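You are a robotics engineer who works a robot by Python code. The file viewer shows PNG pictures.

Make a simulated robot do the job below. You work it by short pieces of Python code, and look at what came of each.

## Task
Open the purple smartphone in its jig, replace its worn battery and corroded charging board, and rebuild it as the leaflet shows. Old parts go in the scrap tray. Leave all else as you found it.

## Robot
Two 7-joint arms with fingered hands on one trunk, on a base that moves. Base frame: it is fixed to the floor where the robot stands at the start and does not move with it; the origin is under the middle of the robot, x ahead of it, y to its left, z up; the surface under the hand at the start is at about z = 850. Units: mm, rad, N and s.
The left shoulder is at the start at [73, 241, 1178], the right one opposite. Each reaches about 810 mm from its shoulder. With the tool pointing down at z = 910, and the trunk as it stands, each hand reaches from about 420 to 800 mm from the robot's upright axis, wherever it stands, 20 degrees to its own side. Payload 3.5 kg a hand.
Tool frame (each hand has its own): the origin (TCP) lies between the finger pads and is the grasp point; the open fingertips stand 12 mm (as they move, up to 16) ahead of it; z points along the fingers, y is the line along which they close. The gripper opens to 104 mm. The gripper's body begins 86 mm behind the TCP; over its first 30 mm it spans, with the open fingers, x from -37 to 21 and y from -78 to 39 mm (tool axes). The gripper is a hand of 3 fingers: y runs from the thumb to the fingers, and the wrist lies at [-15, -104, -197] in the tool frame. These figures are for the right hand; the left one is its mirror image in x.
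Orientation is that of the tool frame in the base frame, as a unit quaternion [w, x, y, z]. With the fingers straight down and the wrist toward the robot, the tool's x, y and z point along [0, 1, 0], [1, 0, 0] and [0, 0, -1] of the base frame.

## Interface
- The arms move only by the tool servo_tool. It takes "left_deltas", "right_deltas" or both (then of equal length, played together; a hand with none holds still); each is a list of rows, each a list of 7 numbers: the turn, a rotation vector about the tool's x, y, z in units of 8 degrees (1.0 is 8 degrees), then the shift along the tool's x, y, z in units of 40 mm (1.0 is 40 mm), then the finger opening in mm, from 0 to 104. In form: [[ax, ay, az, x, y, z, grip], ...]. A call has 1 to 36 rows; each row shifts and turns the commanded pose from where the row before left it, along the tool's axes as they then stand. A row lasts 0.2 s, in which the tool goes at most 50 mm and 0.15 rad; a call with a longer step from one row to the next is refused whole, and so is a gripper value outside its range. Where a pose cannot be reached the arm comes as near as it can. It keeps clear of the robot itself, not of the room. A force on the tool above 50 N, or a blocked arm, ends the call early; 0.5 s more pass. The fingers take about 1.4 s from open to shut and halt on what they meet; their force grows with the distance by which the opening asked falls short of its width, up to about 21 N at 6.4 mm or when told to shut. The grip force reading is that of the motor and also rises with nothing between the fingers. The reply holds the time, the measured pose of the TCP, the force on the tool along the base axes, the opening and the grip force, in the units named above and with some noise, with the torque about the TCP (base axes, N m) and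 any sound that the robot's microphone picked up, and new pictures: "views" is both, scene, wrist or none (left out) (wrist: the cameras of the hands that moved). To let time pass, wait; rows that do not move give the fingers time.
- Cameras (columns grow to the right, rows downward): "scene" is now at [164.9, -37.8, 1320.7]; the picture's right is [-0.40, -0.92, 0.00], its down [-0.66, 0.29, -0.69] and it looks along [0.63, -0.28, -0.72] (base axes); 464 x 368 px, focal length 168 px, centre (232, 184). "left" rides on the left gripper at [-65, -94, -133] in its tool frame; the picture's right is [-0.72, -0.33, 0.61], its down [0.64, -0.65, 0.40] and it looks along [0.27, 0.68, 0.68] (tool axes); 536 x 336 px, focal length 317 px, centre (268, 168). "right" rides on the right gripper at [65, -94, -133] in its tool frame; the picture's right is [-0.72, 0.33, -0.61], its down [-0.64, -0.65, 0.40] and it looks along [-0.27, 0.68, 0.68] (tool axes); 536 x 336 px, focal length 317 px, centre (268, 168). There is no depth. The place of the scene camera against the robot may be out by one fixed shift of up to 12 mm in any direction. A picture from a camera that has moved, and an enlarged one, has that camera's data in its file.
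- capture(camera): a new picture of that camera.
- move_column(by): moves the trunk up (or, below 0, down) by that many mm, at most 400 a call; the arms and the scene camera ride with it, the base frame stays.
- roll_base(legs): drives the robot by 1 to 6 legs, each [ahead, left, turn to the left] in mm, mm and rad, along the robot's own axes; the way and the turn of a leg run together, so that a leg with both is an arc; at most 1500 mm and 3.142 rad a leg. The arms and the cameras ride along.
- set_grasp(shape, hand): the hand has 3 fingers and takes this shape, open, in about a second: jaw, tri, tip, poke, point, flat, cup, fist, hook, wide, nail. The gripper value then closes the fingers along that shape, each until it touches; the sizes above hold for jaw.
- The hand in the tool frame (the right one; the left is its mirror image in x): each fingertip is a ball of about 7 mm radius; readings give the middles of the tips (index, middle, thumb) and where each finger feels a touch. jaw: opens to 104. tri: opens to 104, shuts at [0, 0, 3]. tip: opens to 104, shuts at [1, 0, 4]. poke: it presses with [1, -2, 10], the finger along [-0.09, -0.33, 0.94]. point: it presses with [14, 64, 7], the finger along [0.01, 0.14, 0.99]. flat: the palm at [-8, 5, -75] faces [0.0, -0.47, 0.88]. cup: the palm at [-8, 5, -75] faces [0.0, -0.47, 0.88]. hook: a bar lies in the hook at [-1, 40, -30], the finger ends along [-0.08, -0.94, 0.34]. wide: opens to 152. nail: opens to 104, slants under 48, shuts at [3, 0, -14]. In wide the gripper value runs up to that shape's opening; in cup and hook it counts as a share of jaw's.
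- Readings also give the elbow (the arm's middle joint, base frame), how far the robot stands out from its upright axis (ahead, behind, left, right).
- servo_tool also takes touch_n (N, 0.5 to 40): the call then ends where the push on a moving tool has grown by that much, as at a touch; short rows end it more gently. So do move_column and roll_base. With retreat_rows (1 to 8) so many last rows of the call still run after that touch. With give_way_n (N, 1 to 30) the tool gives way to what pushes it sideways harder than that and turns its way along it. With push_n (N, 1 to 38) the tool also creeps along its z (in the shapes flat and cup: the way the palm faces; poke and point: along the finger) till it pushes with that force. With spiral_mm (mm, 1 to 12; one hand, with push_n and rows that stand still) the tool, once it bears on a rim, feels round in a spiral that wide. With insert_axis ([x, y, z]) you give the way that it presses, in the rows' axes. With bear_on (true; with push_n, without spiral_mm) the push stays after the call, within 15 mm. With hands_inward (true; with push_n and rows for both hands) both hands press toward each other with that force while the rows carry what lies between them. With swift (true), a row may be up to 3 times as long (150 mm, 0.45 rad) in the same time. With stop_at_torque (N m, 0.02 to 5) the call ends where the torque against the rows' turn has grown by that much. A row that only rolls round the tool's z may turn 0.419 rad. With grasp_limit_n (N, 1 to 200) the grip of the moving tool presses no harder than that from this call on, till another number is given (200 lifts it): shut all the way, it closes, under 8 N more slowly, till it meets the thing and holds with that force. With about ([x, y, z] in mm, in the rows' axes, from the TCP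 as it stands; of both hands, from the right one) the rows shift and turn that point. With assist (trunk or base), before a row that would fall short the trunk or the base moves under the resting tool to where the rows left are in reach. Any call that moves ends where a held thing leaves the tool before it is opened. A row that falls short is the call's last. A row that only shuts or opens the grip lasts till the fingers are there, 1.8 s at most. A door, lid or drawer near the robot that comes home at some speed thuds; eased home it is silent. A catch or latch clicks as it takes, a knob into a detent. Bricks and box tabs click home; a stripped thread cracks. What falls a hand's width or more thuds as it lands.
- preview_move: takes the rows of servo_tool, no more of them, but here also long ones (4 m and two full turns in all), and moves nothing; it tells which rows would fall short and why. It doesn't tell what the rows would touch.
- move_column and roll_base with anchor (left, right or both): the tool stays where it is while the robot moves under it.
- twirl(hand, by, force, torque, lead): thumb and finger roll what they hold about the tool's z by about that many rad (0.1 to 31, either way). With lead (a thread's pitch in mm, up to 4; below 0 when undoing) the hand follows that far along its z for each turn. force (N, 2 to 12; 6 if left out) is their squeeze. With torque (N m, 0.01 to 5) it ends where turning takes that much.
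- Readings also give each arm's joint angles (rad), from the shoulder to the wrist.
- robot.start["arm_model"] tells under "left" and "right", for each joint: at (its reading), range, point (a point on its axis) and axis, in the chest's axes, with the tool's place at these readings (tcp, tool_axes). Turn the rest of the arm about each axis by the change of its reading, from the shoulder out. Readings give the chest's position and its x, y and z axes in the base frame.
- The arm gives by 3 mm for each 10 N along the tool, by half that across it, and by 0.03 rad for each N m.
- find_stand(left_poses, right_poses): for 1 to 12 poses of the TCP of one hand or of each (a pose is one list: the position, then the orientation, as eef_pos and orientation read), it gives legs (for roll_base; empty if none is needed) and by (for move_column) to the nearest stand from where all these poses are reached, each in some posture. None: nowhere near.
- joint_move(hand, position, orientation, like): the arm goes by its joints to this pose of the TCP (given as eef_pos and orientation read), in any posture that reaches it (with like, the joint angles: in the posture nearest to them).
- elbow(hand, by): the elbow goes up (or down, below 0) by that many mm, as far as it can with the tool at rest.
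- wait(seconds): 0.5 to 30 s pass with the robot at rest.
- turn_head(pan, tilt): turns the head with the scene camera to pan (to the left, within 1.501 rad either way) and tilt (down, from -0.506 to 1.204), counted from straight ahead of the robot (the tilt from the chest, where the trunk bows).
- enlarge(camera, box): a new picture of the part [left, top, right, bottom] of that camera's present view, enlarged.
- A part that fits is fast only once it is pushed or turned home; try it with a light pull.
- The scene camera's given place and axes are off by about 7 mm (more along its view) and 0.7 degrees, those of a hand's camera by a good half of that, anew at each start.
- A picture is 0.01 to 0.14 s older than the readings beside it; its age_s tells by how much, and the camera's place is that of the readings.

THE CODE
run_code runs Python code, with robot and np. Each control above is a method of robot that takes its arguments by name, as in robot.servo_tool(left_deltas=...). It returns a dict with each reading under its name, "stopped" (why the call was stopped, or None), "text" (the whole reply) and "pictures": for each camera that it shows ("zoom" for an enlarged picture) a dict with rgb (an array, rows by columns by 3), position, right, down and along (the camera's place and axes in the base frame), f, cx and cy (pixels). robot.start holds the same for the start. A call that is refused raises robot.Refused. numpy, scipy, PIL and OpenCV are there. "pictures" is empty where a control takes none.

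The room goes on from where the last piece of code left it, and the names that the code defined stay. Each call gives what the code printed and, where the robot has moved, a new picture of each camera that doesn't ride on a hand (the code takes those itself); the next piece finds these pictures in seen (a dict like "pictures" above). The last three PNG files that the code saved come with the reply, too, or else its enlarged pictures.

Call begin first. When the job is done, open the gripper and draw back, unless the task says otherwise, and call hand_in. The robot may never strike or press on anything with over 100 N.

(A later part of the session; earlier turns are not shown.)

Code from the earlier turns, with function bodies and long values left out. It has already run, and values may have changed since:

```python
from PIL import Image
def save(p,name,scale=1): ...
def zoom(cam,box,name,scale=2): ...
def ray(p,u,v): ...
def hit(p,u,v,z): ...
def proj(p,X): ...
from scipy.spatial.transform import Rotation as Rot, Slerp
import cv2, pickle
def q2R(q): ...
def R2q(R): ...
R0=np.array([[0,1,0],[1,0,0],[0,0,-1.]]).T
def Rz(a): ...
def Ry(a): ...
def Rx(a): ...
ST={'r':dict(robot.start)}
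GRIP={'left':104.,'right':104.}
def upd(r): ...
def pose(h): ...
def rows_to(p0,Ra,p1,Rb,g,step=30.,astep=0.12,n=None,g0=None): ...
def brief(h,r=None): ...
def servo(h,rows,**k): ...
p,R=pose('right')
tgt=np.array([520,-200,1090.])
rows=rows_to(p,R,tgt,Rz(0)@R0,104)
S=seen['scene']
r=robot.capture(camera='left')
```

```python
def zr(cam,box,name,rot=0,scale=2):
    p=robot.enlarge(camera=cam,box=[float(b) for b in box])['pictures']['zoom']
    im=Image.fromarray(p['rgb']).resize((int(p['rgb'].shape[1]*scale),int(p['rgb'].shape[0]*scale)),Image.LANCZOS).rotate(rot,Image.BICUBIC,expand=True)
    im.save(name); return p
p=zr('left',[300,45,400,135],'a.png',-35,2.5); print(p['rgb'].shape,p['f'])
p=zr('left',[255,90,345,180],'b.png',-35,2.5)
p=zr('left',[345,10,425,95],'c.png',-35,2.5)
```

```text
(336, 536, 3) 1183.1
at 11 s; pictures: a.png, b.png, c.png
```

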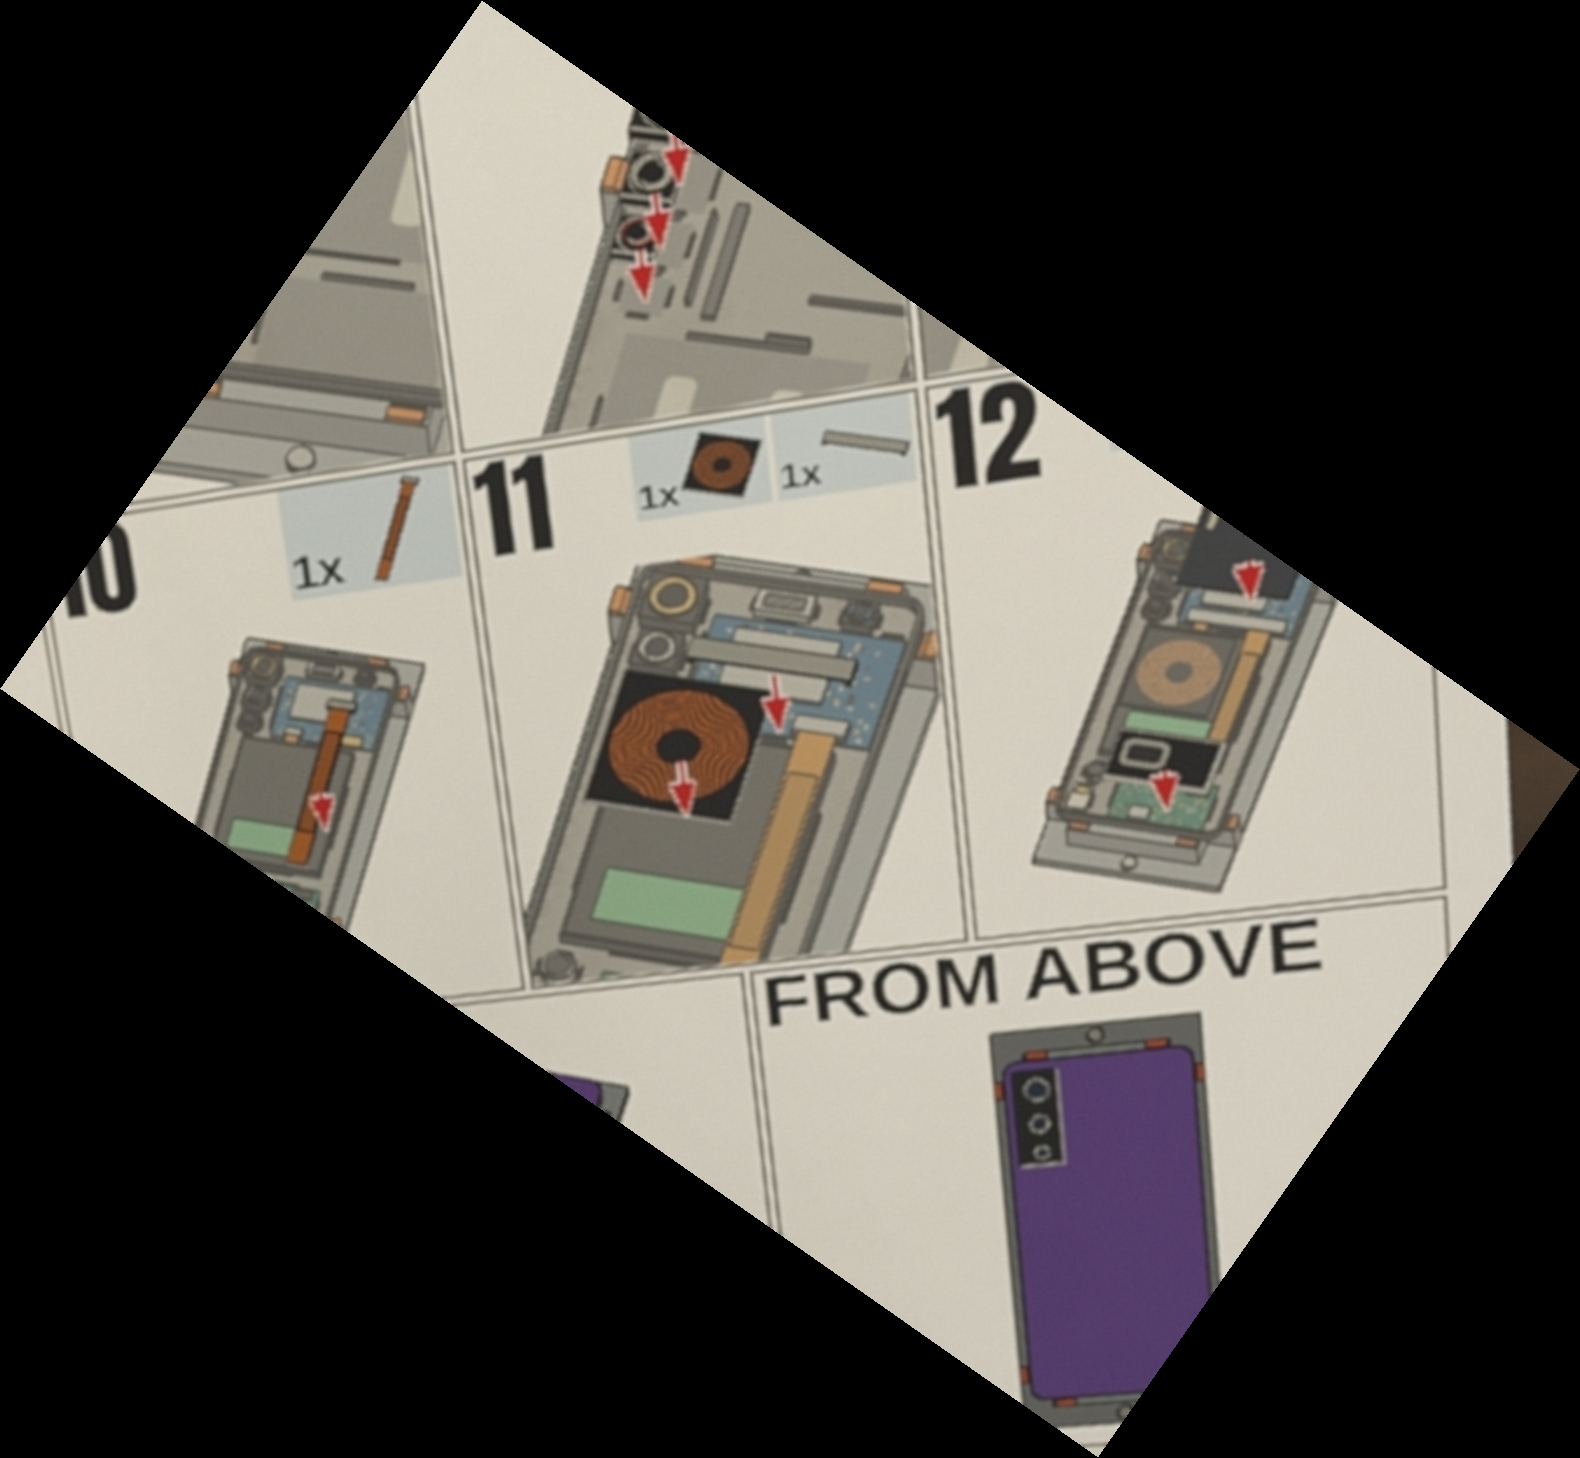

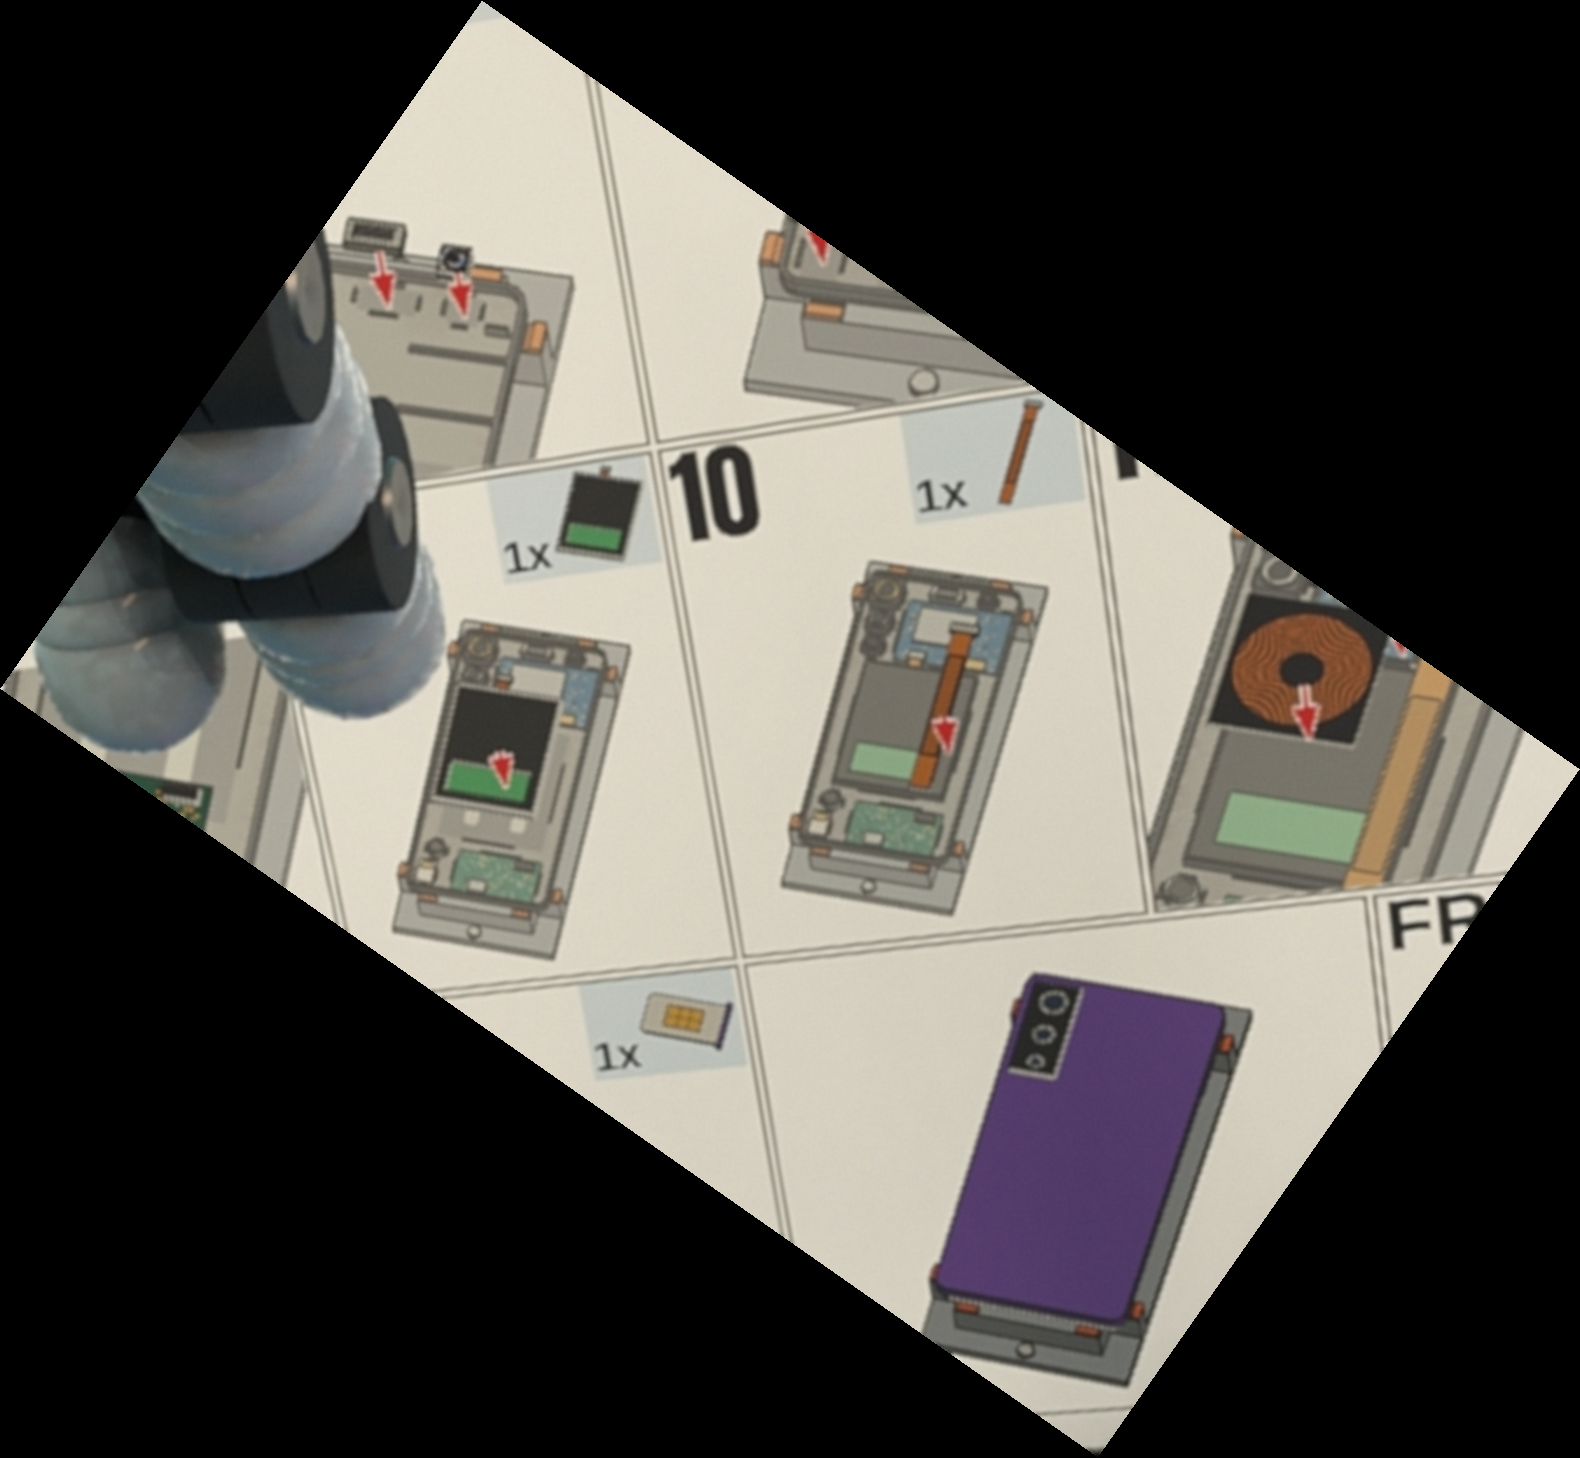

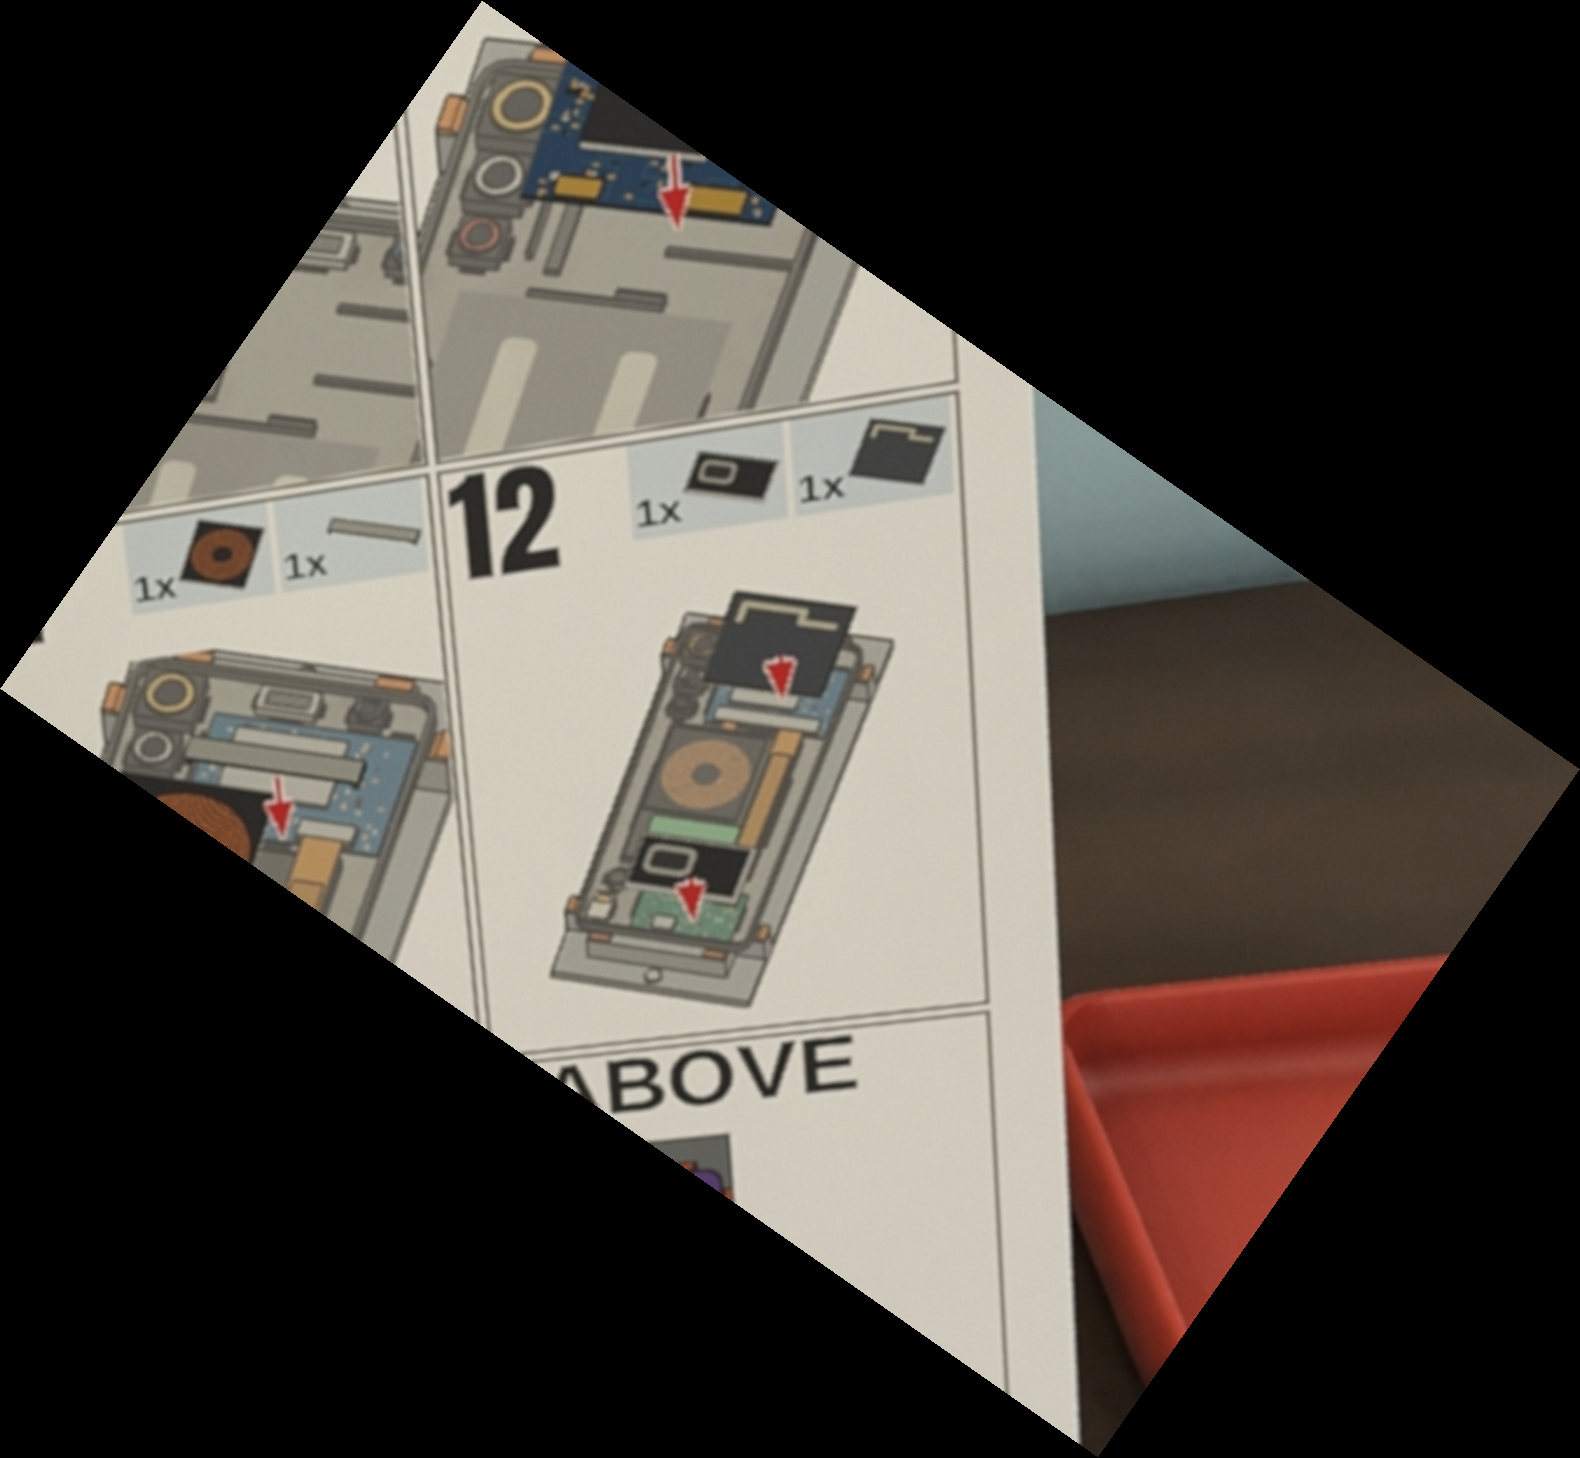

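```python
TH=-19.8; O=np.array([654.,-215,0])
def W(p): return O+Rz(TH)@np.array(p,float)
def B(p): return Rz(TH).T@(np.array(p,float)-O)
def RB(yaw=0,tilt=None):
    R=Rz(yaw)@R0
    if tilt is not None: R=tilt@R
    return Rz(TH)@R
def where(h):
    p,R=pose(h); Rb=Rz(TH).T@R@R0.T
    return B(p),Rot.from_matrix(Rb).as_euler('ZYX',degrees=True)
def st(h):
    r=ST['r']; p,e=where(h); F=Rz(TH).T@np.array(r[h+'_ft_force'])
    print(f"{h} t={r['time_s']} p={p.round(1)} ypr={e.round(1)} F={F.round(1)} gap={r[h+'_finger_gap']} gf={r[h+'_finger_force']} stop={r['stopped']}", *[l for l in r['text'].split('\n') if not l.startswith(('time_s','left_e','right_e','left_o','right_o','left_f','right_f','left_m','right_m','left_s','right_s','left_j','right_j','trunk tr','robot x','stands out','chest','head pan','right joints','left joints'))])
def goto(h,p,R=None,g=None,step=30,astep=0.12,hold=0,quiet=False,**k):
    p0,Ra=pose(h)
    if R is None: R=Ra
    if g is None: g=GRIP[h]
    rows=rows_to(p0,Ra,W(p),R,g,step,astep)+[[0,0,0,0,0,0,g]]*hold
    for i in range(0,len(rows),36):
        r=servo(h,rows[i:i+36],**k)
        if r['stopped']: break
    if not quiet: st(h)
    return r
def prev(h,p,R):
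    p0,Ra=pose(h); rows=rows_to(p0,Ra,W(p),R,GRIP[h],45,0.14)
    print(robot.preview_move(**{h+'_deltas':rows})['text'])
st('left');st('right')
prev('left',[-90,280,1130],RB(-40))
goto('left',[-90,280,1130],RB(-40))
prev('right',[20,-60,1000],RB(90))
```

```text
left t=10.8 p=[   1.    -7.2 1176. ] ypr=[0.1 0.  0. ] F=[0.1 0.4 0.1] gap=103.8 gf=0.1 stop=None
right t=10.8 p=[ -47.3 -219.1 1088.6] ypr=[ 0.  -0.1  0.1] F=[ 0.3 -0.3 -0.2] gap=103.8 gf=0.1 stop=None
every row is in reach
left fingertips at the last pose, as now bent (base frame): [[687.0, 27.0, 1127.0], [702.0, 35.0, 1126.0], [634.0, 131.0, 1128.0]]
left t=13.4 p=[ -91.   279.1 1129. ] ypr=[-39.9  -0.3   0.1] F=[1.1 0.6 1. ] gap=103.8 gf=0.0 stop=None
every row is in reach
right fingertips at the last pose, as now bent (base frame): [[666.0, -221.0, 997.0], [682.0, -226.0, 996.0], [632.0, -333.0, 998.0]]
at 13 s; pictures: scene
```

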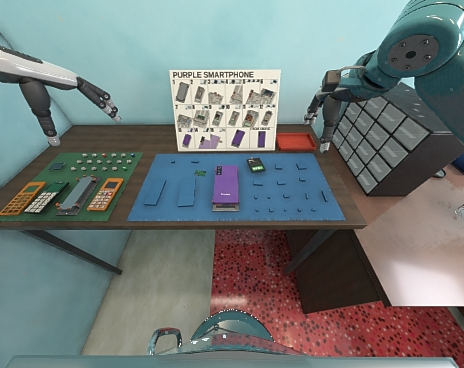

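```python
r=upd(robot.set_grasp(shape='nail',hand='right')); st('right')
goto('right',[20,-60,1000],RB(90),g=40)
goto('right',[30,-50,950],RB(90),g=40,hold=3)
print(ST['r']['text'])
r=robot.capture(camera='right'); P=r['pictures']['right']; save(P,'a.png',2)
```

```text
right t=14.3 p=[ -47.3 -219.  1088.6] ypr=[ 0.  -0.1  0.1] F=[-0.8  1.3  0.5] gap=103.0 gf=0.0 stop=None
right t=17.7 p=[  19.5  -60.  1000.8] ypr=[90.1  0.1 -0. ] F=[ 0.2  0.4 -0.7] gap=40.8 gf=0.2 stop=None
right t=18.7 p=[ 30.7 -49.8 949.6] ypr=[90.1  0.2 -0. ] F=[-0.3  1.3 -0.1] gap=40.8 gf=0.1 stop=None
time_s: 18.7
left_eef_pos: [662.9, 81.0, 1130.2]
left_orientation: [0.001, 0.966, 0.259, 0.0]
left_ft_force: [-0.5, 0.1, -0.4]
left_mean force: [-0.21, 0.37, -0.01]
left_moment: [-0.01, -0.01, 0.02]
left_finger_gap: 103.8
left_finger_force: 0.0
left_shape: jaw
left_fingertips: [[-5.5, 57.8, 3.4], [9.7, 59.1, 4.5], [-0.1, -59.1, 2.6]]
left_joint angles: [1.429, 1.117, -0.667, 1.874, 1.628, -1.573, 0.019]
left_elbow: [491.8, 357.3, 1157.1]
right_eef_pos: [666.0, -272.2, 949.6]
right_orientation: [0.0, 0.171, 0.985, -0.002]
right_ft_force: [0.1, 1.3, -0.1]
right_mean force: [0.17, -0.02, -0.09]
right_moment: [0.01, 0.0, -0.01]
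right_finger_gap: 40.8
right_finger_force: 0.1
right_shape: nail
right_fingertips: [[1.3, 26.8, -14.1], [-8.8, -2.8, -46.9], [1.4, -28.6, -14.4]]
right_joint angles: [1.424, 0.148, -0.956, 0.866, 1.508, -1.424, -0.997]
right_elbow: [369.9, -411.4, 1105.9]
right joints allow a turn about the tool's z of: [2.967, -0.175]
trunk travel left (down, up): [-275.0, 479.0]
robot x, y, heading: [117.4, -39.7, -0.344]
stands out: [662.0, 240.0, 579.0, 340.0]
chest position: [163.8, -58.6, 1180.6]
chest axes: [[0.9306, -0.3347, -0.1484], [0.3385, 0.941, 0.0], [0.1397, -0.0502, 0.9889]]
head pan, tilt: [0.002, 0.85]
at 19 s; pictures: scene, a.png
```

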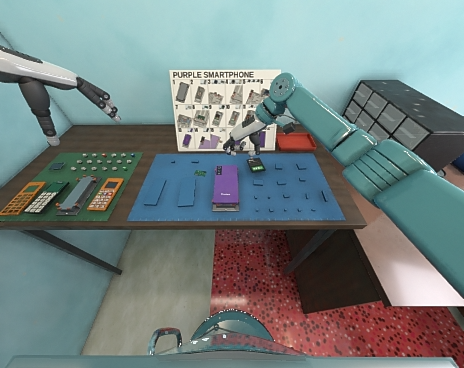

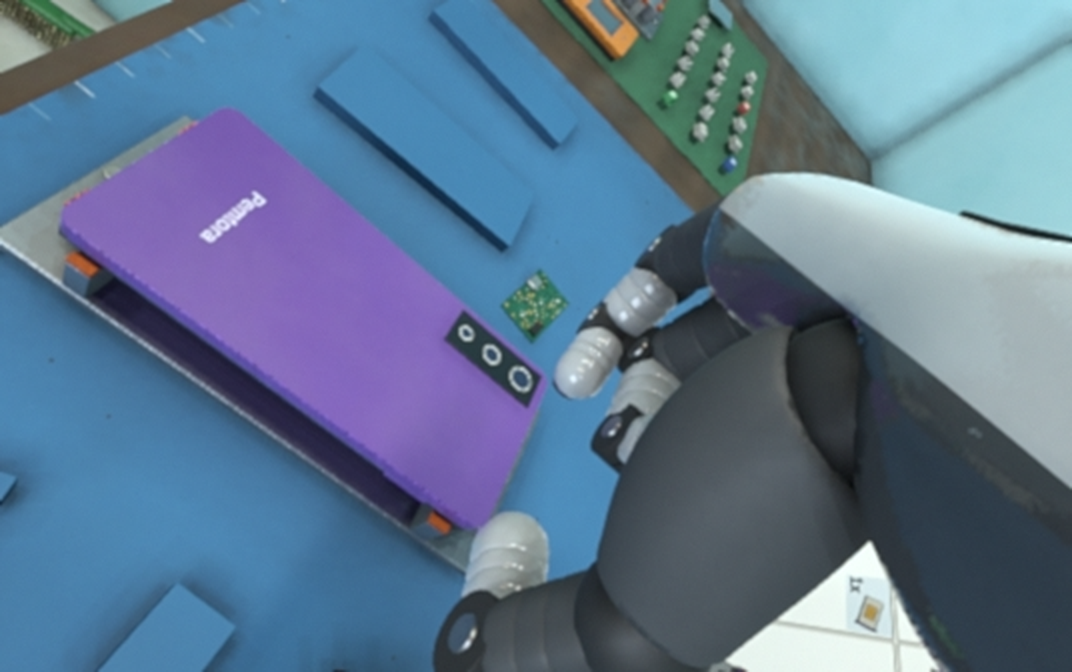

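```python
def upright(p,scale=1.7,up=(0,0,1)):
    u=np.array(up,float); a=np.degrees(np.arctan2(u@p['right'],-(u@p['down'])))
    im=Image.fromarray(p['rgb']); im=im.resize((int(im.width*scale),int(im.height*scale)),Image.LANCZOS)
    return im.rotate(a,Image.BICUBIC,expand=False)
def zat(cam,u,v,z=6):
    w,h=(464,368) if cam=='scene' else (536,336)
    w2,h2=w/z/2,h/z/2
    u=float(np.clip(u,w2,w-w2)); v=float(np.clip(v,h2,h-h2))
    return robot.enlarge(camera=cam,box=[u-w2,v-h2,u+w2,v+h2])['pictures']['zoom']
save(zat('right',200,242),'a.png',1.7)
save(zat('right',247,180),'b.png',1.7)
save(zat('right',50,125),'c.png',1.7)
```

```text
at 19 s; pictures: a.png, b.png, c.png
```

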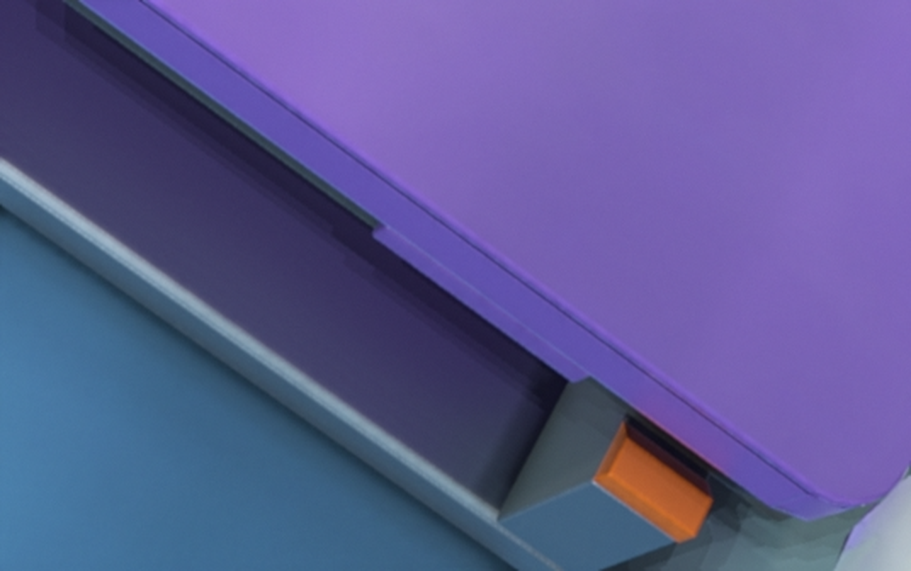

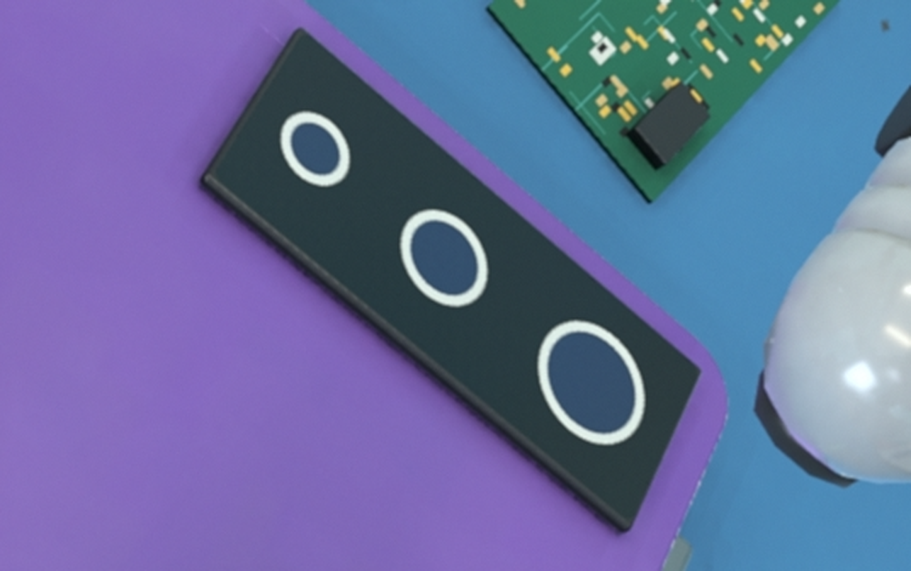

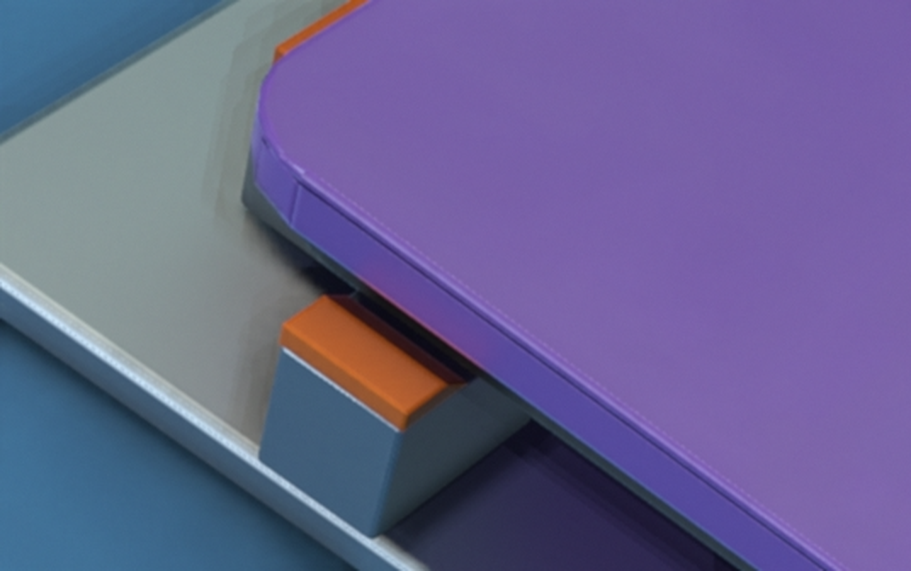

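```python
ringpx=[(465.5/2,333/2),(491/2,354.5/2),(519.5/2,378.5/2)]
for z in (870,876,882): print([B(hit(P,u,v,z)).round(1) for u,v in ringpx])
S=seen['scene']
pz=zat('scene',222,178); save(pz,'a.png',1.5)
CAMT={'right':(np.array([65,-94,-133.]),np.array([[-0.72,0.33,-0.61],[-0.64,-0.65,0.40],[-0.27,0.68,0.68]]).T),
      'left':(np.array([-65,-94,-133.]),np.array([[-0.72,-0.33,0.61],[0.64,-0.65,0.40],[0.27,0.68,0.68]]).T)}
p,R=pose('right'); print(R.T@(P['position']-p), R.T@np.array([P['right'],P['down'],P['along']]).T)
def find_rings(p,guess):
    g=np.asarray(p['rgb']).astype(float); m=g.min(2)
    th=(m>0.72*np.percentile(m,99.7)).astype(np.uint8)
    cs,hi=cv2.findContours(th,cv2.RETR_CCOMP,cv2.CHAIN_APPROX_NONE)
    out=[]
    for i,c in enumerate(cs):
        if hi[0][i][3]>=0 and len(c)>20:
            par=cs[hi[0][i][3]]
            e1=cv2.fitEllipse(c); e2=cv2.fitEllipse(par)
            if np.hypot(e1[0][0]-e2[0][0],e1[0][1]-e2[0][1])<2 and 1.15<max(e2[1])/max(e1[1])<1.8:
                out.append((max(e2[1]),(e1[0][0]+e2[0][0])/2+0.5,(e1[0][1]+e2[0][1])/2+0.5))
    return sorted(out)
z=zat('right',247,180); print(find_rings(z,None), z['f'],z['cx'],z['cy'],z['position'])
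print(find_rings(pz,None))
```

```text
[array([ 18.7,  40.5, 870. ]), array([ 34.2,  40.7, 870. ]), array([ 52. ,  40.9, 870. ])]
[array([ 17.2,  35.3, 876. ]), array([ 32.3,  35.5, 876. ]), array([ 49.6,  35.7, 876. ])]
[array([ 15.7,  30.1, 882. ]), array([ 30.3,  30.3, 882. ]), array([ 47.2,  30.5, 882. ])]
[  64.91  -95.17 -132.87] [[-0.72 -0.64 -0.27]
 [ 0.32 -0.65  0.68]
 [-0.61  0.41  0.68]]
[(45.71274948120117, 185.5000457763672, 87.58246231079102), (59.38683319091797, 261.3234100341797, 151.79275512695312)] 1900.0 393.9 96.1 [ 572.9 -339.4 1082.8]
[]
at 19 s; pictures: a.png
```

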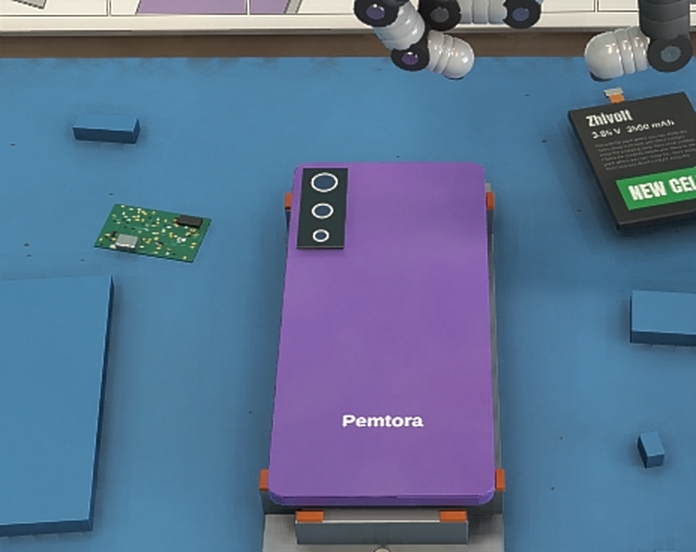

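```python
def find_rings(p):
    g=np.asarray(p['rgb']).astype(float); m=g.min(2)
    best=[]
    for t in (0.75,0.65,0.55,0.85):
        th=(m>t*np.percentile(m,99.7)).astype(np.uint8)
        cs,hi=cv2.findContours(th,cv2.RETR_CCOMP,cv2.CHAIN_APPROX_NONE)
        out=[]
        for i,c in enumerate(cs):
            if hi[0][i][3]>=0 and len(c)>20:
                par=cs[hi[0][i][3]]
                e1=cv2.fitEllipse(c); e2=cv2.fitEllipse(par)
                if np.hypot(e1[0][0]-e2[0][0],e1[0][1]-e2[0][1])<2 and 1.05<max(e2[1])/max(e1[1])<1.9:
                    out.append((max(e2[1]),(e1[0][0]+e2[0][0])/2+0.5,(e1[0][1]+e2[0][1])/2+0.5))
        if len(out)==3: return sorted(out)
        if len(out)>len(best): best=out
    return sorted(best)
print(find_rings(z))
def campose(h,target,R,uv,dist):
    c,Rc=CAMT[h]; d=Rc@np.array([(uv[0]-268)/317,(uv[1]-168)/317,1]); d/=np.linalg.norm(d)
    return B(W(target)-R@(c+d*dist))
def zpt(cam,pB,z=6):
    P=robot.capture(camera=cam)['pictures'][cam]; u,v=proj(P,W(pB)); return zat(cam,u,v,z)
RING=np.array([32,35.5,876.])
plan=[(90,None,(130,90),260),(70,None,(230,70),300),(45,None,(100,200),230),(45,Rx(-15),(200,150),260),(20,None,(200,140),260),(0,None,(80,120),240),(0,Ry(15),(220,80),280),(-20,None,(130,260),250),(-40,None,(180,130),270),(-40,Rx(15),(80,60),260),(10,Ry(25),(150,180),230),(60,Ry(15)@Rx(10),(100,250),240)]
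for yaw,t,uv,d in plan:
    R=RB(yaw,t); p=campose('right',RING,R,uv,d); print(yaw,p.round())
```

```text
[(45.45254898071289, 185.48410034179688, 87.58893585205078), (59.31979751586914, 261.34747314453125, 151.7935562133789), (75.63906860351562, 347.9679260253906, 225.19361877441406)]
90 [144. -33. 941.]
70 [  47. -125.  923.]
45 [ 88. -14. 955.]
45 [ 14. -26. 962.]
20 [-22. -37. 940.]
0 [  6. -82. 944.]
0 [-75. -34. 950.]
-20 [ 36.  -2. 979.]
-40 [-71.  35. 951.]
-40 [-106.  -52.  917.]
10 [ 51. -27. 940.]
60 [113.  13. 951.]
at 19 s; pictures: none, as the robot has not moved
```

```python
plan=[(85,None,(180,130),260),(70,None,(230,90),300),(45,None,(100,200),230),(45,Rx(-15),(200,150),260),(20,None,(200,140),260),(0,None,(80,120),240),(0,Ry(15),(220,80),280),(-20,None,(130,260),250),(-35,None,(180,130),270),(-30,Rx(12),(80,70),280),(10,Ry(25),(150,180),230),(55,Ry(15)@Rx(10),(120,230),240)]
OBS={'right':[],'left':[]}
def obs_rings(h):
    z=zpt(h,RING,5); rr=find_rings(z)
    if len(rr)==3:
        OBS[h].append(({k:v for k,v in z.items() if k!='rgb'},np.array(rr)[:,1:]))
    else: save(z,'fail.png')
    return len(rr)
obs_rings('right')
for yaw,t,uv,d in plan:
    R=RB(yaw,t); p=campose('right',RING,R,uv,d); p[2]=max(p[2],935)
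    r=goto('right',p,R,hold=3)
    if r['stopped']: break
    print(obs_rings('right'), p.round(1))
```

```text
right t=19.5 p=[ 66.2 -45.7 945.3] ypr=[87.  -0.3  0.3] F=[ 0.5 -0.4 -0.3] gap=40.8 gf=0.1 stop=None right hand out of reach, approached as far as the arm can: row 2 (row 2: the arm is stretched; short by 4.0 mm and 0.0 rad)
3 [ 92.1 -42.3 942.9]
right t=21.0 p=[  39.  -115.   933.8] ypr=[69.7  0.1 -0.1] F=[-0.8 -0.1 -0.8] gap=40.8 gf=0.0 stop=None
3 [  38.7 -113.9  935. ]
right t=22.6 p=[ 88.6 -13.7 955.8] ypr=[45.1 -0.2 -0.3] F=[ 0.4 -0.7  0.6] gap=40.8 gf=0.1 stop=None
3 [ 88.1 -13.8 954.8]
right t=23.8 p=[ 15.4 -25.5 963. ] ypr=[ 44.2  10.8 -10.4] F=[0.3 0.1 0.2] gap=40.8 gf=0.1 stop=None
3 [ 14.  -25.7 962.2]
right t=25.5 p=[-23.8 -35.4 940.1] ypr=[20.1 -0.1 -0.1] F=[-0.6 -0.  -0.8] gap=40.8 gf=0.1 stop=None
3 [-21.6 -37.2 939.8]
right t=26.8 p=[  7.1 -82.1 944.3] ypr=[-0.3  0.   0.2] F=[ 0.7  0.9 -0.2] gap=40.8 gf=0.1 stop=None
3 [  6.4 -81.6 944.4]
right t=28.3 p=[-75.3 -34.9 950. ] ypr=[ 0.1 14.8 -0.1] F=[0.7 0.  0.3] gap=40.8 gf=0.1 stop=None
3 [-75.3 -34.  950.3]
right t=30.0 p=[ 36.9  -0.3 977.7] ypr=[-20.1   0.   -0.1] F=[-0.8  0.5  0.2] gap=40.8 gf=0.2 stop=None
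3 [ 36.4  -1.6 978.7]
right t=31.5 p=[-73.2  24.4 950.4] ypr=[-34.7   0.1   0. ] F=[-0.5  0.5  0. ] gap=40.8 gf=0.0 stop=None
3 [-70.7  25.9 950.6]
right t=33.1 p=[-98.1 -76.  937.5] ypr=[-29.4   5.9  10.4] F=[ 0.1  0.5 -0.4] gap=40.8 gf=0.0 stop=None
3 [-99.1 -74.4 935.8]
right t=35.3 p=[ 50.6 -24.5 940.3] ypr=[10.9 24.7  4.5] F=[0.2 0.5 0.2] gap=40.8 gf=0.0 stop=None
2 [ 50.6 -26.6 940.3]
right t=37.0 p=[ 77.8 -11.9 941.8] ypr=[36.6 11.9 14.8] F=[ 0.2  0.3 -0.3] gap=40.8 gf=0.1 stop=None right hand out of reach, approached as far as the arm can: row 5 (row 5: the arm is stretched; short by 9.0 mm and 0.122 rad)
2 [100.2  -3.1 946.2]
at 37 s; pictures: scene, fail.png
```

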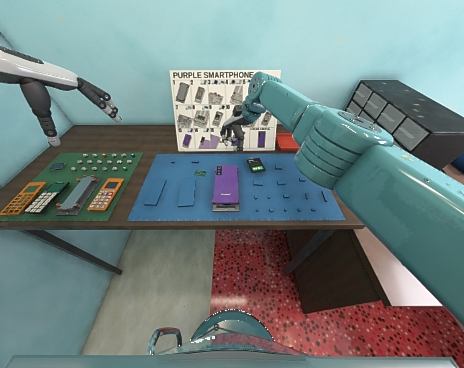

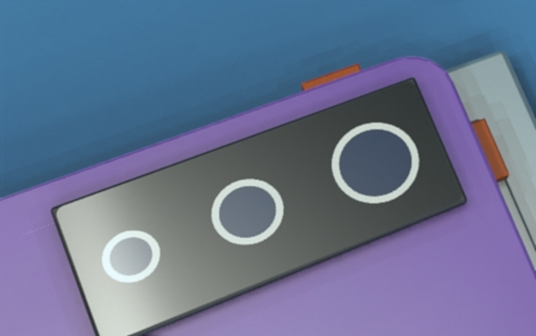

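```python
from scipy.optimize import least_squares
goto('right',[0,-80,990],RB(45))
CAL={'right':np.zeros(6),'left':np.zeros(6),'scene':np.zeros(6)}
def corr(p,d):
    Rc=np.array([p['right'],p['down'],p['along']],float).T
    U,_,Vt=np.linalg.svd(Rc); Rc=U@Vt
    Rn=Rc@Rot.from_rotvec(d[3:6]/1000).as_matrix()
    q=dict(p); q['position']=np.array(p['position'])+Rc@d[:3]; q['right'],q['down'],q['along']=Rn.T
    return q
def res(x,obs):
    out=[]
    for p,uv in obs:
        q=corr(p,x[:6])
        for i in range(3):
            X=W(x[6+3*i:9+3*i]); out+=list((proj(q,X)-uv[i])*np.linalg.norm(X-q['position'])/p['f'])
    return np.array(out)
x0=np.r_[np.zeros(6),17,35,876,32,35,876,49,35,876]
s=least_squares(res,x0,args=(OBS['right'],)); print(s.x, np.std(s.fun)); print(s.fun.reshape(-1,6))
J=s.jac; print(np.sqrt(np.diag(np.linalg.inv(J.T@J)))*np.std(s.fun)*1.8)
```

```text
right t=38.7 p=[  1.4 -81.  990.1] ypr=[45.1 -0.3 -0.2] F=[-0.2 -0.2  0.7] gap=40.8 gf=0.1 stop=None
[  0.72  -6.32   4.63 -16.4    5.1   -1.62  15.54  29.25 887.81  29.47  29.26 887.77  45.91  29.27 887.69] 0.5866303303689534
[[-0.32 -0.02 -0.47 -0.01 -0.65  0.01]
 [-0.09 -0.49 -0.24 -0.47 -0.39 -0.43]
 [ 1.05  0.15  0.89  0.2   0.71  0.3 ]
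 [-0.04 -0.43 -0.03 -0.45 -0.02 -0.48]
 [ 0.1  -0.05  0.02 -0.09 -0.08 -0.13]
 [ 0.06  0.88  0.07  0.84  0.07  0.79]
 [ 0.68  0.28  0.63  0.15  0.58  0.  ]
 [-0.48 -0.06 -0.41 -0.09 -0.32 -0.13]
 [-0.06  0.99 -0.06  1.   -0.09  1.08]
 [-0.43 -1.69 -0.37 -1.76 -0.31 -1.87]
 [-0.11  0.73 -0.08  0.54 -0.02  0.31]]
[ 3.19  2.65  1.44  9.26 10.53  6.07  0.44  0.45  1.83  0.46  0.45  1.8   0.5   0.46  1.78]
at 39 s; pictures: scene
```

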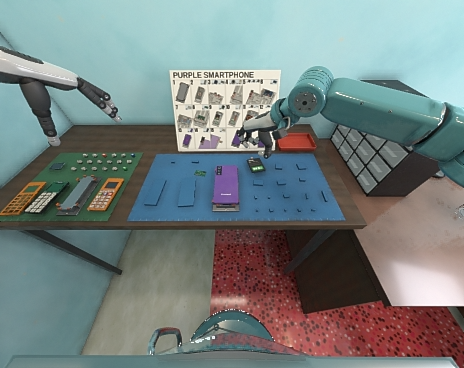

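```python
CAL['right']=s.x[:6]; RING=s.x[9:12].copy()
def ringest(h='right'):
    z=zpt(h,RING,5); rr=find_rings(z); q=corr(z,CAL[h])
    if len(rr)<3: return None
    return B(hit(q,rr[1][1],rr[1][2],RING[2])), B(z['position']), np.array(rr[1][1:])-[z['cx'],z['cy']]
goto('right',[0,0,960],RB(30),hold=3)
for i in range(3):
    print(*ringest()); upd(robot.wait(seconds=1)); st('right')
for d in ([10,0,0],[-10,0,0],[0,10,0],[0,-10,0],[0,0,10],[0,0,-10]):
    goto('right',np.array([0,0,960])+d,RB(30),quiet=True); goto('right',[0,0,960],RB(30),hold=2); print('   ',d,*ringest())
```

```text
right t=40.1 p=[ -0.6  -0.9 960.5] ypr=[30.1  0.4 -0.2] F=[-0.2 -0.6  0.5] gap=40.8 gf=0.0 stop=None
[ 29.1   29.66 887.77] [-113.86   10.13 1093.4 ] [-294.32  208.32]
right t=41.1 p=[ -0.8  -1.3 960.5] ypr=[30.1  0.4 -0.2] F=[-0.  -0.5 -0.4] gap=40.8 gf=0.0 stop=None
[ 29.06  29.7  887.77] [-114.01    9.65 1093.4 ] [-294.6   206.05]
right t=42.1 p=[ -0.8  -1.3 960.5] ypr=[30.1  0.4 -0.2] F=[ 0.6 -0.4 -0.1] gap=40.8 gf=0.0 stop=None
[ 29.07  29.66 887.77] [-114.01    9.65 1093.4 ] [-294.51  206.32]
right t=43.1 p=[ -0.8  -1.3 960.5] ypr=[30.1  0.4 -0.2] F=[-0.4  0.7  0.8] gap=40.8 gf=0.0 stop=None
right t=44.6 p=[  0.1  -0.4 960.1] ypr=[30.2 -0.2  0.1] F=[0.3 0.2 0.3] gap=40.8 gf=0.0 stop=None
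    [10, 0, 0] [ 28.69  29.26 887.77] [-115.89    7.8  1093.4 ] [-296.02  211.04]
right t=45.8 p=[ -0.8   1.7 960. ] ypr=[30.1  0.1  0.2] F=[-0.7 -0.4 -0.4] gap=40.8 gf=0.1 stop=None
    [-10, 0, 0] [ 29.54  29.07 887.77] [-114.08   10.16 1093.2 ] [-283.71  217.7 ]
right t=47.3 p=[  1.8   0.7 960.9] ypr=[30.2  0.2  0.3] F=[-0.1 -0.3 -0.4] gap=40.8 gf=0.0 stop=None
    [0, 10, 0] [ 29.2   28.47 887.77] [-113.02    7.78 1095.3 ] [-302.76  217.68]
right t=48.7 p=[ -0.2   2.5 960.5] ypr=[30.   0.3  0. ] F=[ 0.2 -0.3  0.3] gap=40.8 gf=0.0 stop=None
    [0, -10, 0] [ 29.68  29.35 887.77] [-113.16   11.13 1095.5 ] [-294.56  221.36]
right t=50.0 p=[ -0.2  -0.9 960.5] ypr=[29.9 -0.1 -0.1] F=[ 0.6 -0.7  1.1] gap=40.8 gf=0.0 stop=None
    [0, 0, 10] [ 29.38  28.37 887.77] [-113.8     8.77 1091.1 ] [-293.94  206.  ]
right t=51.2 p=[  0.7   0.  961.2] ypr=[29.9  0.1 -0.1] F=[ 0.5 -1.  -0.8] gap=40.8 gf=0.1 stop=None
    [0, 0, -10] [ 28.96  28.55 887.77] [-113.21    9.2  1093.6 ] [-301.87  215.98]
at 51 s; pictures: scene, 107_zoom.png, 111_zoom.png, 115_zoom.png
```

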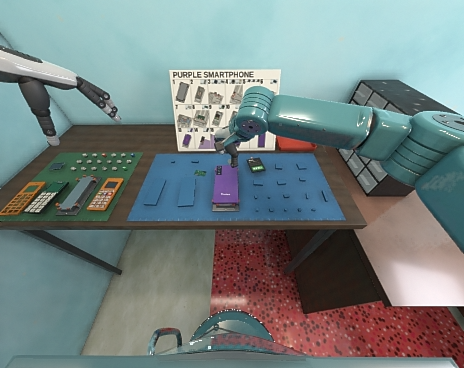

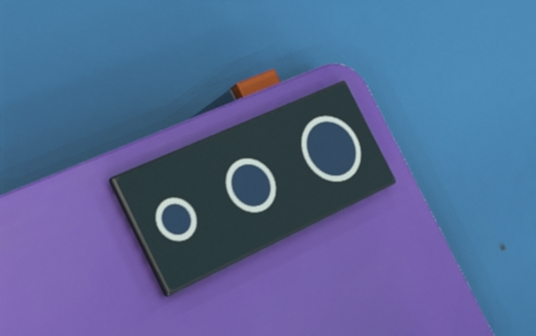

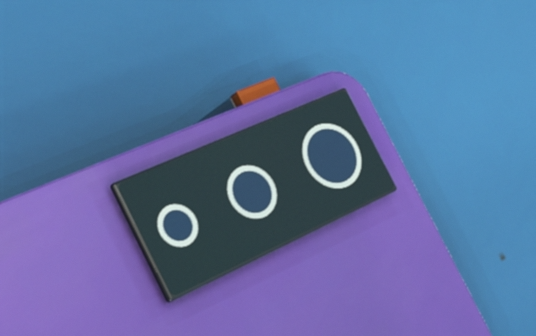

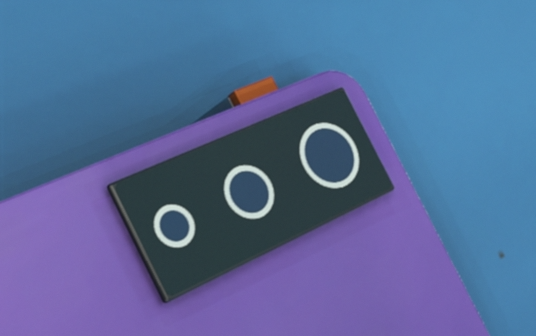

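```python
def rel(h,d=(0,0,0),rot=(0,0,0),g=None,n=1,hold=0,quiet=False,**k):
    # d, rot (deg) in bench axes
    p0,Ra=pose(h)
    if g is None: g=GRIP[h]
    Rb=Rot.from_rotvec(Rz(TH)@np.radians(rot)).as_matrix()@Ra
    rows=rows_to(p0,Ra,p0+Rz(TH)@np.array(d,float),Rb,g,n=n)+[[0,0,0,0,0,0,g]]*hold
    r=servo(h,rows,**k)
    if not quiet: st(h)
    return r
def camrel():
    a=ringest(); return (RING-a[0]+where('right')[0]).round(2)
for i in range(3): rel('right',hold=2); print('    true',camrel())
for i in range(6): rel('right',(0,0.4,0),hold=2); print('    true',camrel())
for i in range(6): rel('right',(0,-0.4,0),hold=2); print('    true',camrel())
for i in range(4): rel('right',(0.5,0,0),hold=2); print('    true',camrel())
Image.new('RGB',(8,8)).save('n.png')
```

```text
right t=51.9 p=[  0.7   0.1 961.2] ypr=[29.9  0.1 -0.1] F=[ 0.4 -0.5  0.2] gap=40.8 gf=0.0 stop=None
    true [  1.24   0.79 961.2 ]
right t=52.6 p=[  0.7   0.1 961.2] ypr=[29.9  0.1 -0.1] F=[-0.4 -1.1  0.6] gap=40.8 gf=0.0 stop=None
    true [  1.21   0.79 961.2 ]
right t=53.3 p=[  0.7   0.1 961.2] ypr=[29.9  0.1 -0.1] F=[-0.3 -0.3 -0.4] gap=40.8 gf=0.1 stop=None
    true [  1.2    0.86 961.2 ]
right t=54.0 p=[  0.7   0.1 961.2] ypr=[29.9  0.1 -0.1] F=[-0.3 -0.3 -0.1] gap=40.8 gf=0.2 stop=None
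    true [  1.19   0.86 961.2 ]
right t=54.7 p=[  0.7   0.1 961.2] ypr=[29.9  0.1 -0.1] F=[0.3 0.2 0. ] gap=40.8 gf=0.0 stop=None
    true [  1.19   0.87 961.2 ]
right t=55.4 p=[  1.1   2.3 960.7] ypr=[29.8  0.1 -0.1] F=[-0.1  0.7 -0.1] gap=40.8 gf=0.0 stop=None
    true [  0.66   0.86 960.7 ]
right t=56.1 p=[  1.    2.4 960.7] ypr=[29.9  0.1 -0.1] F=[-0.2 -0.2 -0.4] gap=40.8 gf=0.0 stop=None
    true [  0.68   0.95 960.7 ]
right t=56.8 p=[  1.    2.4 960.7] ypr=[29.9  0.1 -0.1] F=[ 0.2 -0.2  0. ] gap=40.8 gf=0.0 stop=None
    true [  0.68   0.94 960.7 ]
right t=57.5 p=[  1.2   2.2 961. ] ypr=[29.9  0.1 -0.1] F=[ 0.2 -0.  -0.2] gap=40.8 gf=0.1 stop=None
    true [  0.55   2.33 961.  ]
right t=58.2 p=[  1.2   2.3 961. ] ypr=[29.9  0.1 -0.1] F=[-0.6  0.6  0. ] gap=40.8 gf=0.0 stop=None
    true [  0.49   2.41 961.  ]
right t=58.9 p=[  2.    1.6 961.1] ypr=[29.9  0.1 -0.1] F=[-1.4 -0.9 -0.4] gap=40.8 gf=0.1 stop=None
    true [  2.64   1.4  961.1 ]
right t=59.6 p=[  2.    1.5 961.1] ypr=[29.9  0.1 -0.1] F=[-0.7 -0.5 -0.1] gap=40.8 gf=0.1 stop=None
    true [  2.58   1.3  961.1 ]
right t=60.3 p=[ -0.8   0.  961.1] ypr=[29.9  0.1 -0.1] F=[-0.1 -0.7  0. ] gap=40.8 gf=0.1 stop=None
    true [  0.08   0.5  961.1 ]
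right t=61.0 p=[ -0.7  -0.  961.1] ypr=[29.9  0.1 -0.1] F=[-0.2  1.  -0.2] gap=40.8 gf=0.1 stop=None
    true [  0.11   0.42 961.1 ]
right t=61.7 p=[ -0.7  -0.  961.1] ypr=[29.9  0.1 -0.1] F=[ 0.2  0.6 -0.5] gap=40.8 gf=0.0 stop=None
    true [  0.11   0.46 961.1 ]
right t=62.4 p=[ -0.7  -0.  961.1] ypr=[29.9  0.1 -0.1] F=[-0.3 -0.1 -1. ] gap=40.8 gf=0.2 stop=None
    true [  0.1    0.46 961.1 ]
right t=63.1 p=[  0.8   0.6 961.5] ypr=[29.9  0.1 -0.1] F=[ 0.2 -0.6 -0.5] gap=40.8 gf=0.2 stop=None
    true [  1.65   1.   961.5 ]
right t=63.8 p=[  0.7   0.6 961.5] ypr=[29.9  0.1 -0.1] F=[-0.4 -0.8 -0.1] gap=40.8 gf=0.1 stop=None
    true [  1.5    0.98 961.5 ]
right t=64.5 p=[  3.1   1.5 960.8] ypr=[29.9  0.1 -0.1] F=[ 0.3 -1.1  0.4] gap=40.8 gf=0.0 stop=None
    true [  4.25   1.4  960.8 ]
at 65 s; pictures: scene, n.png
```

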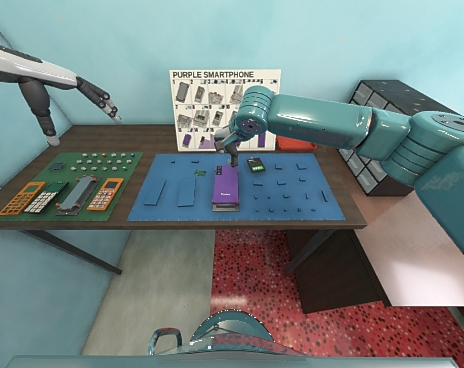

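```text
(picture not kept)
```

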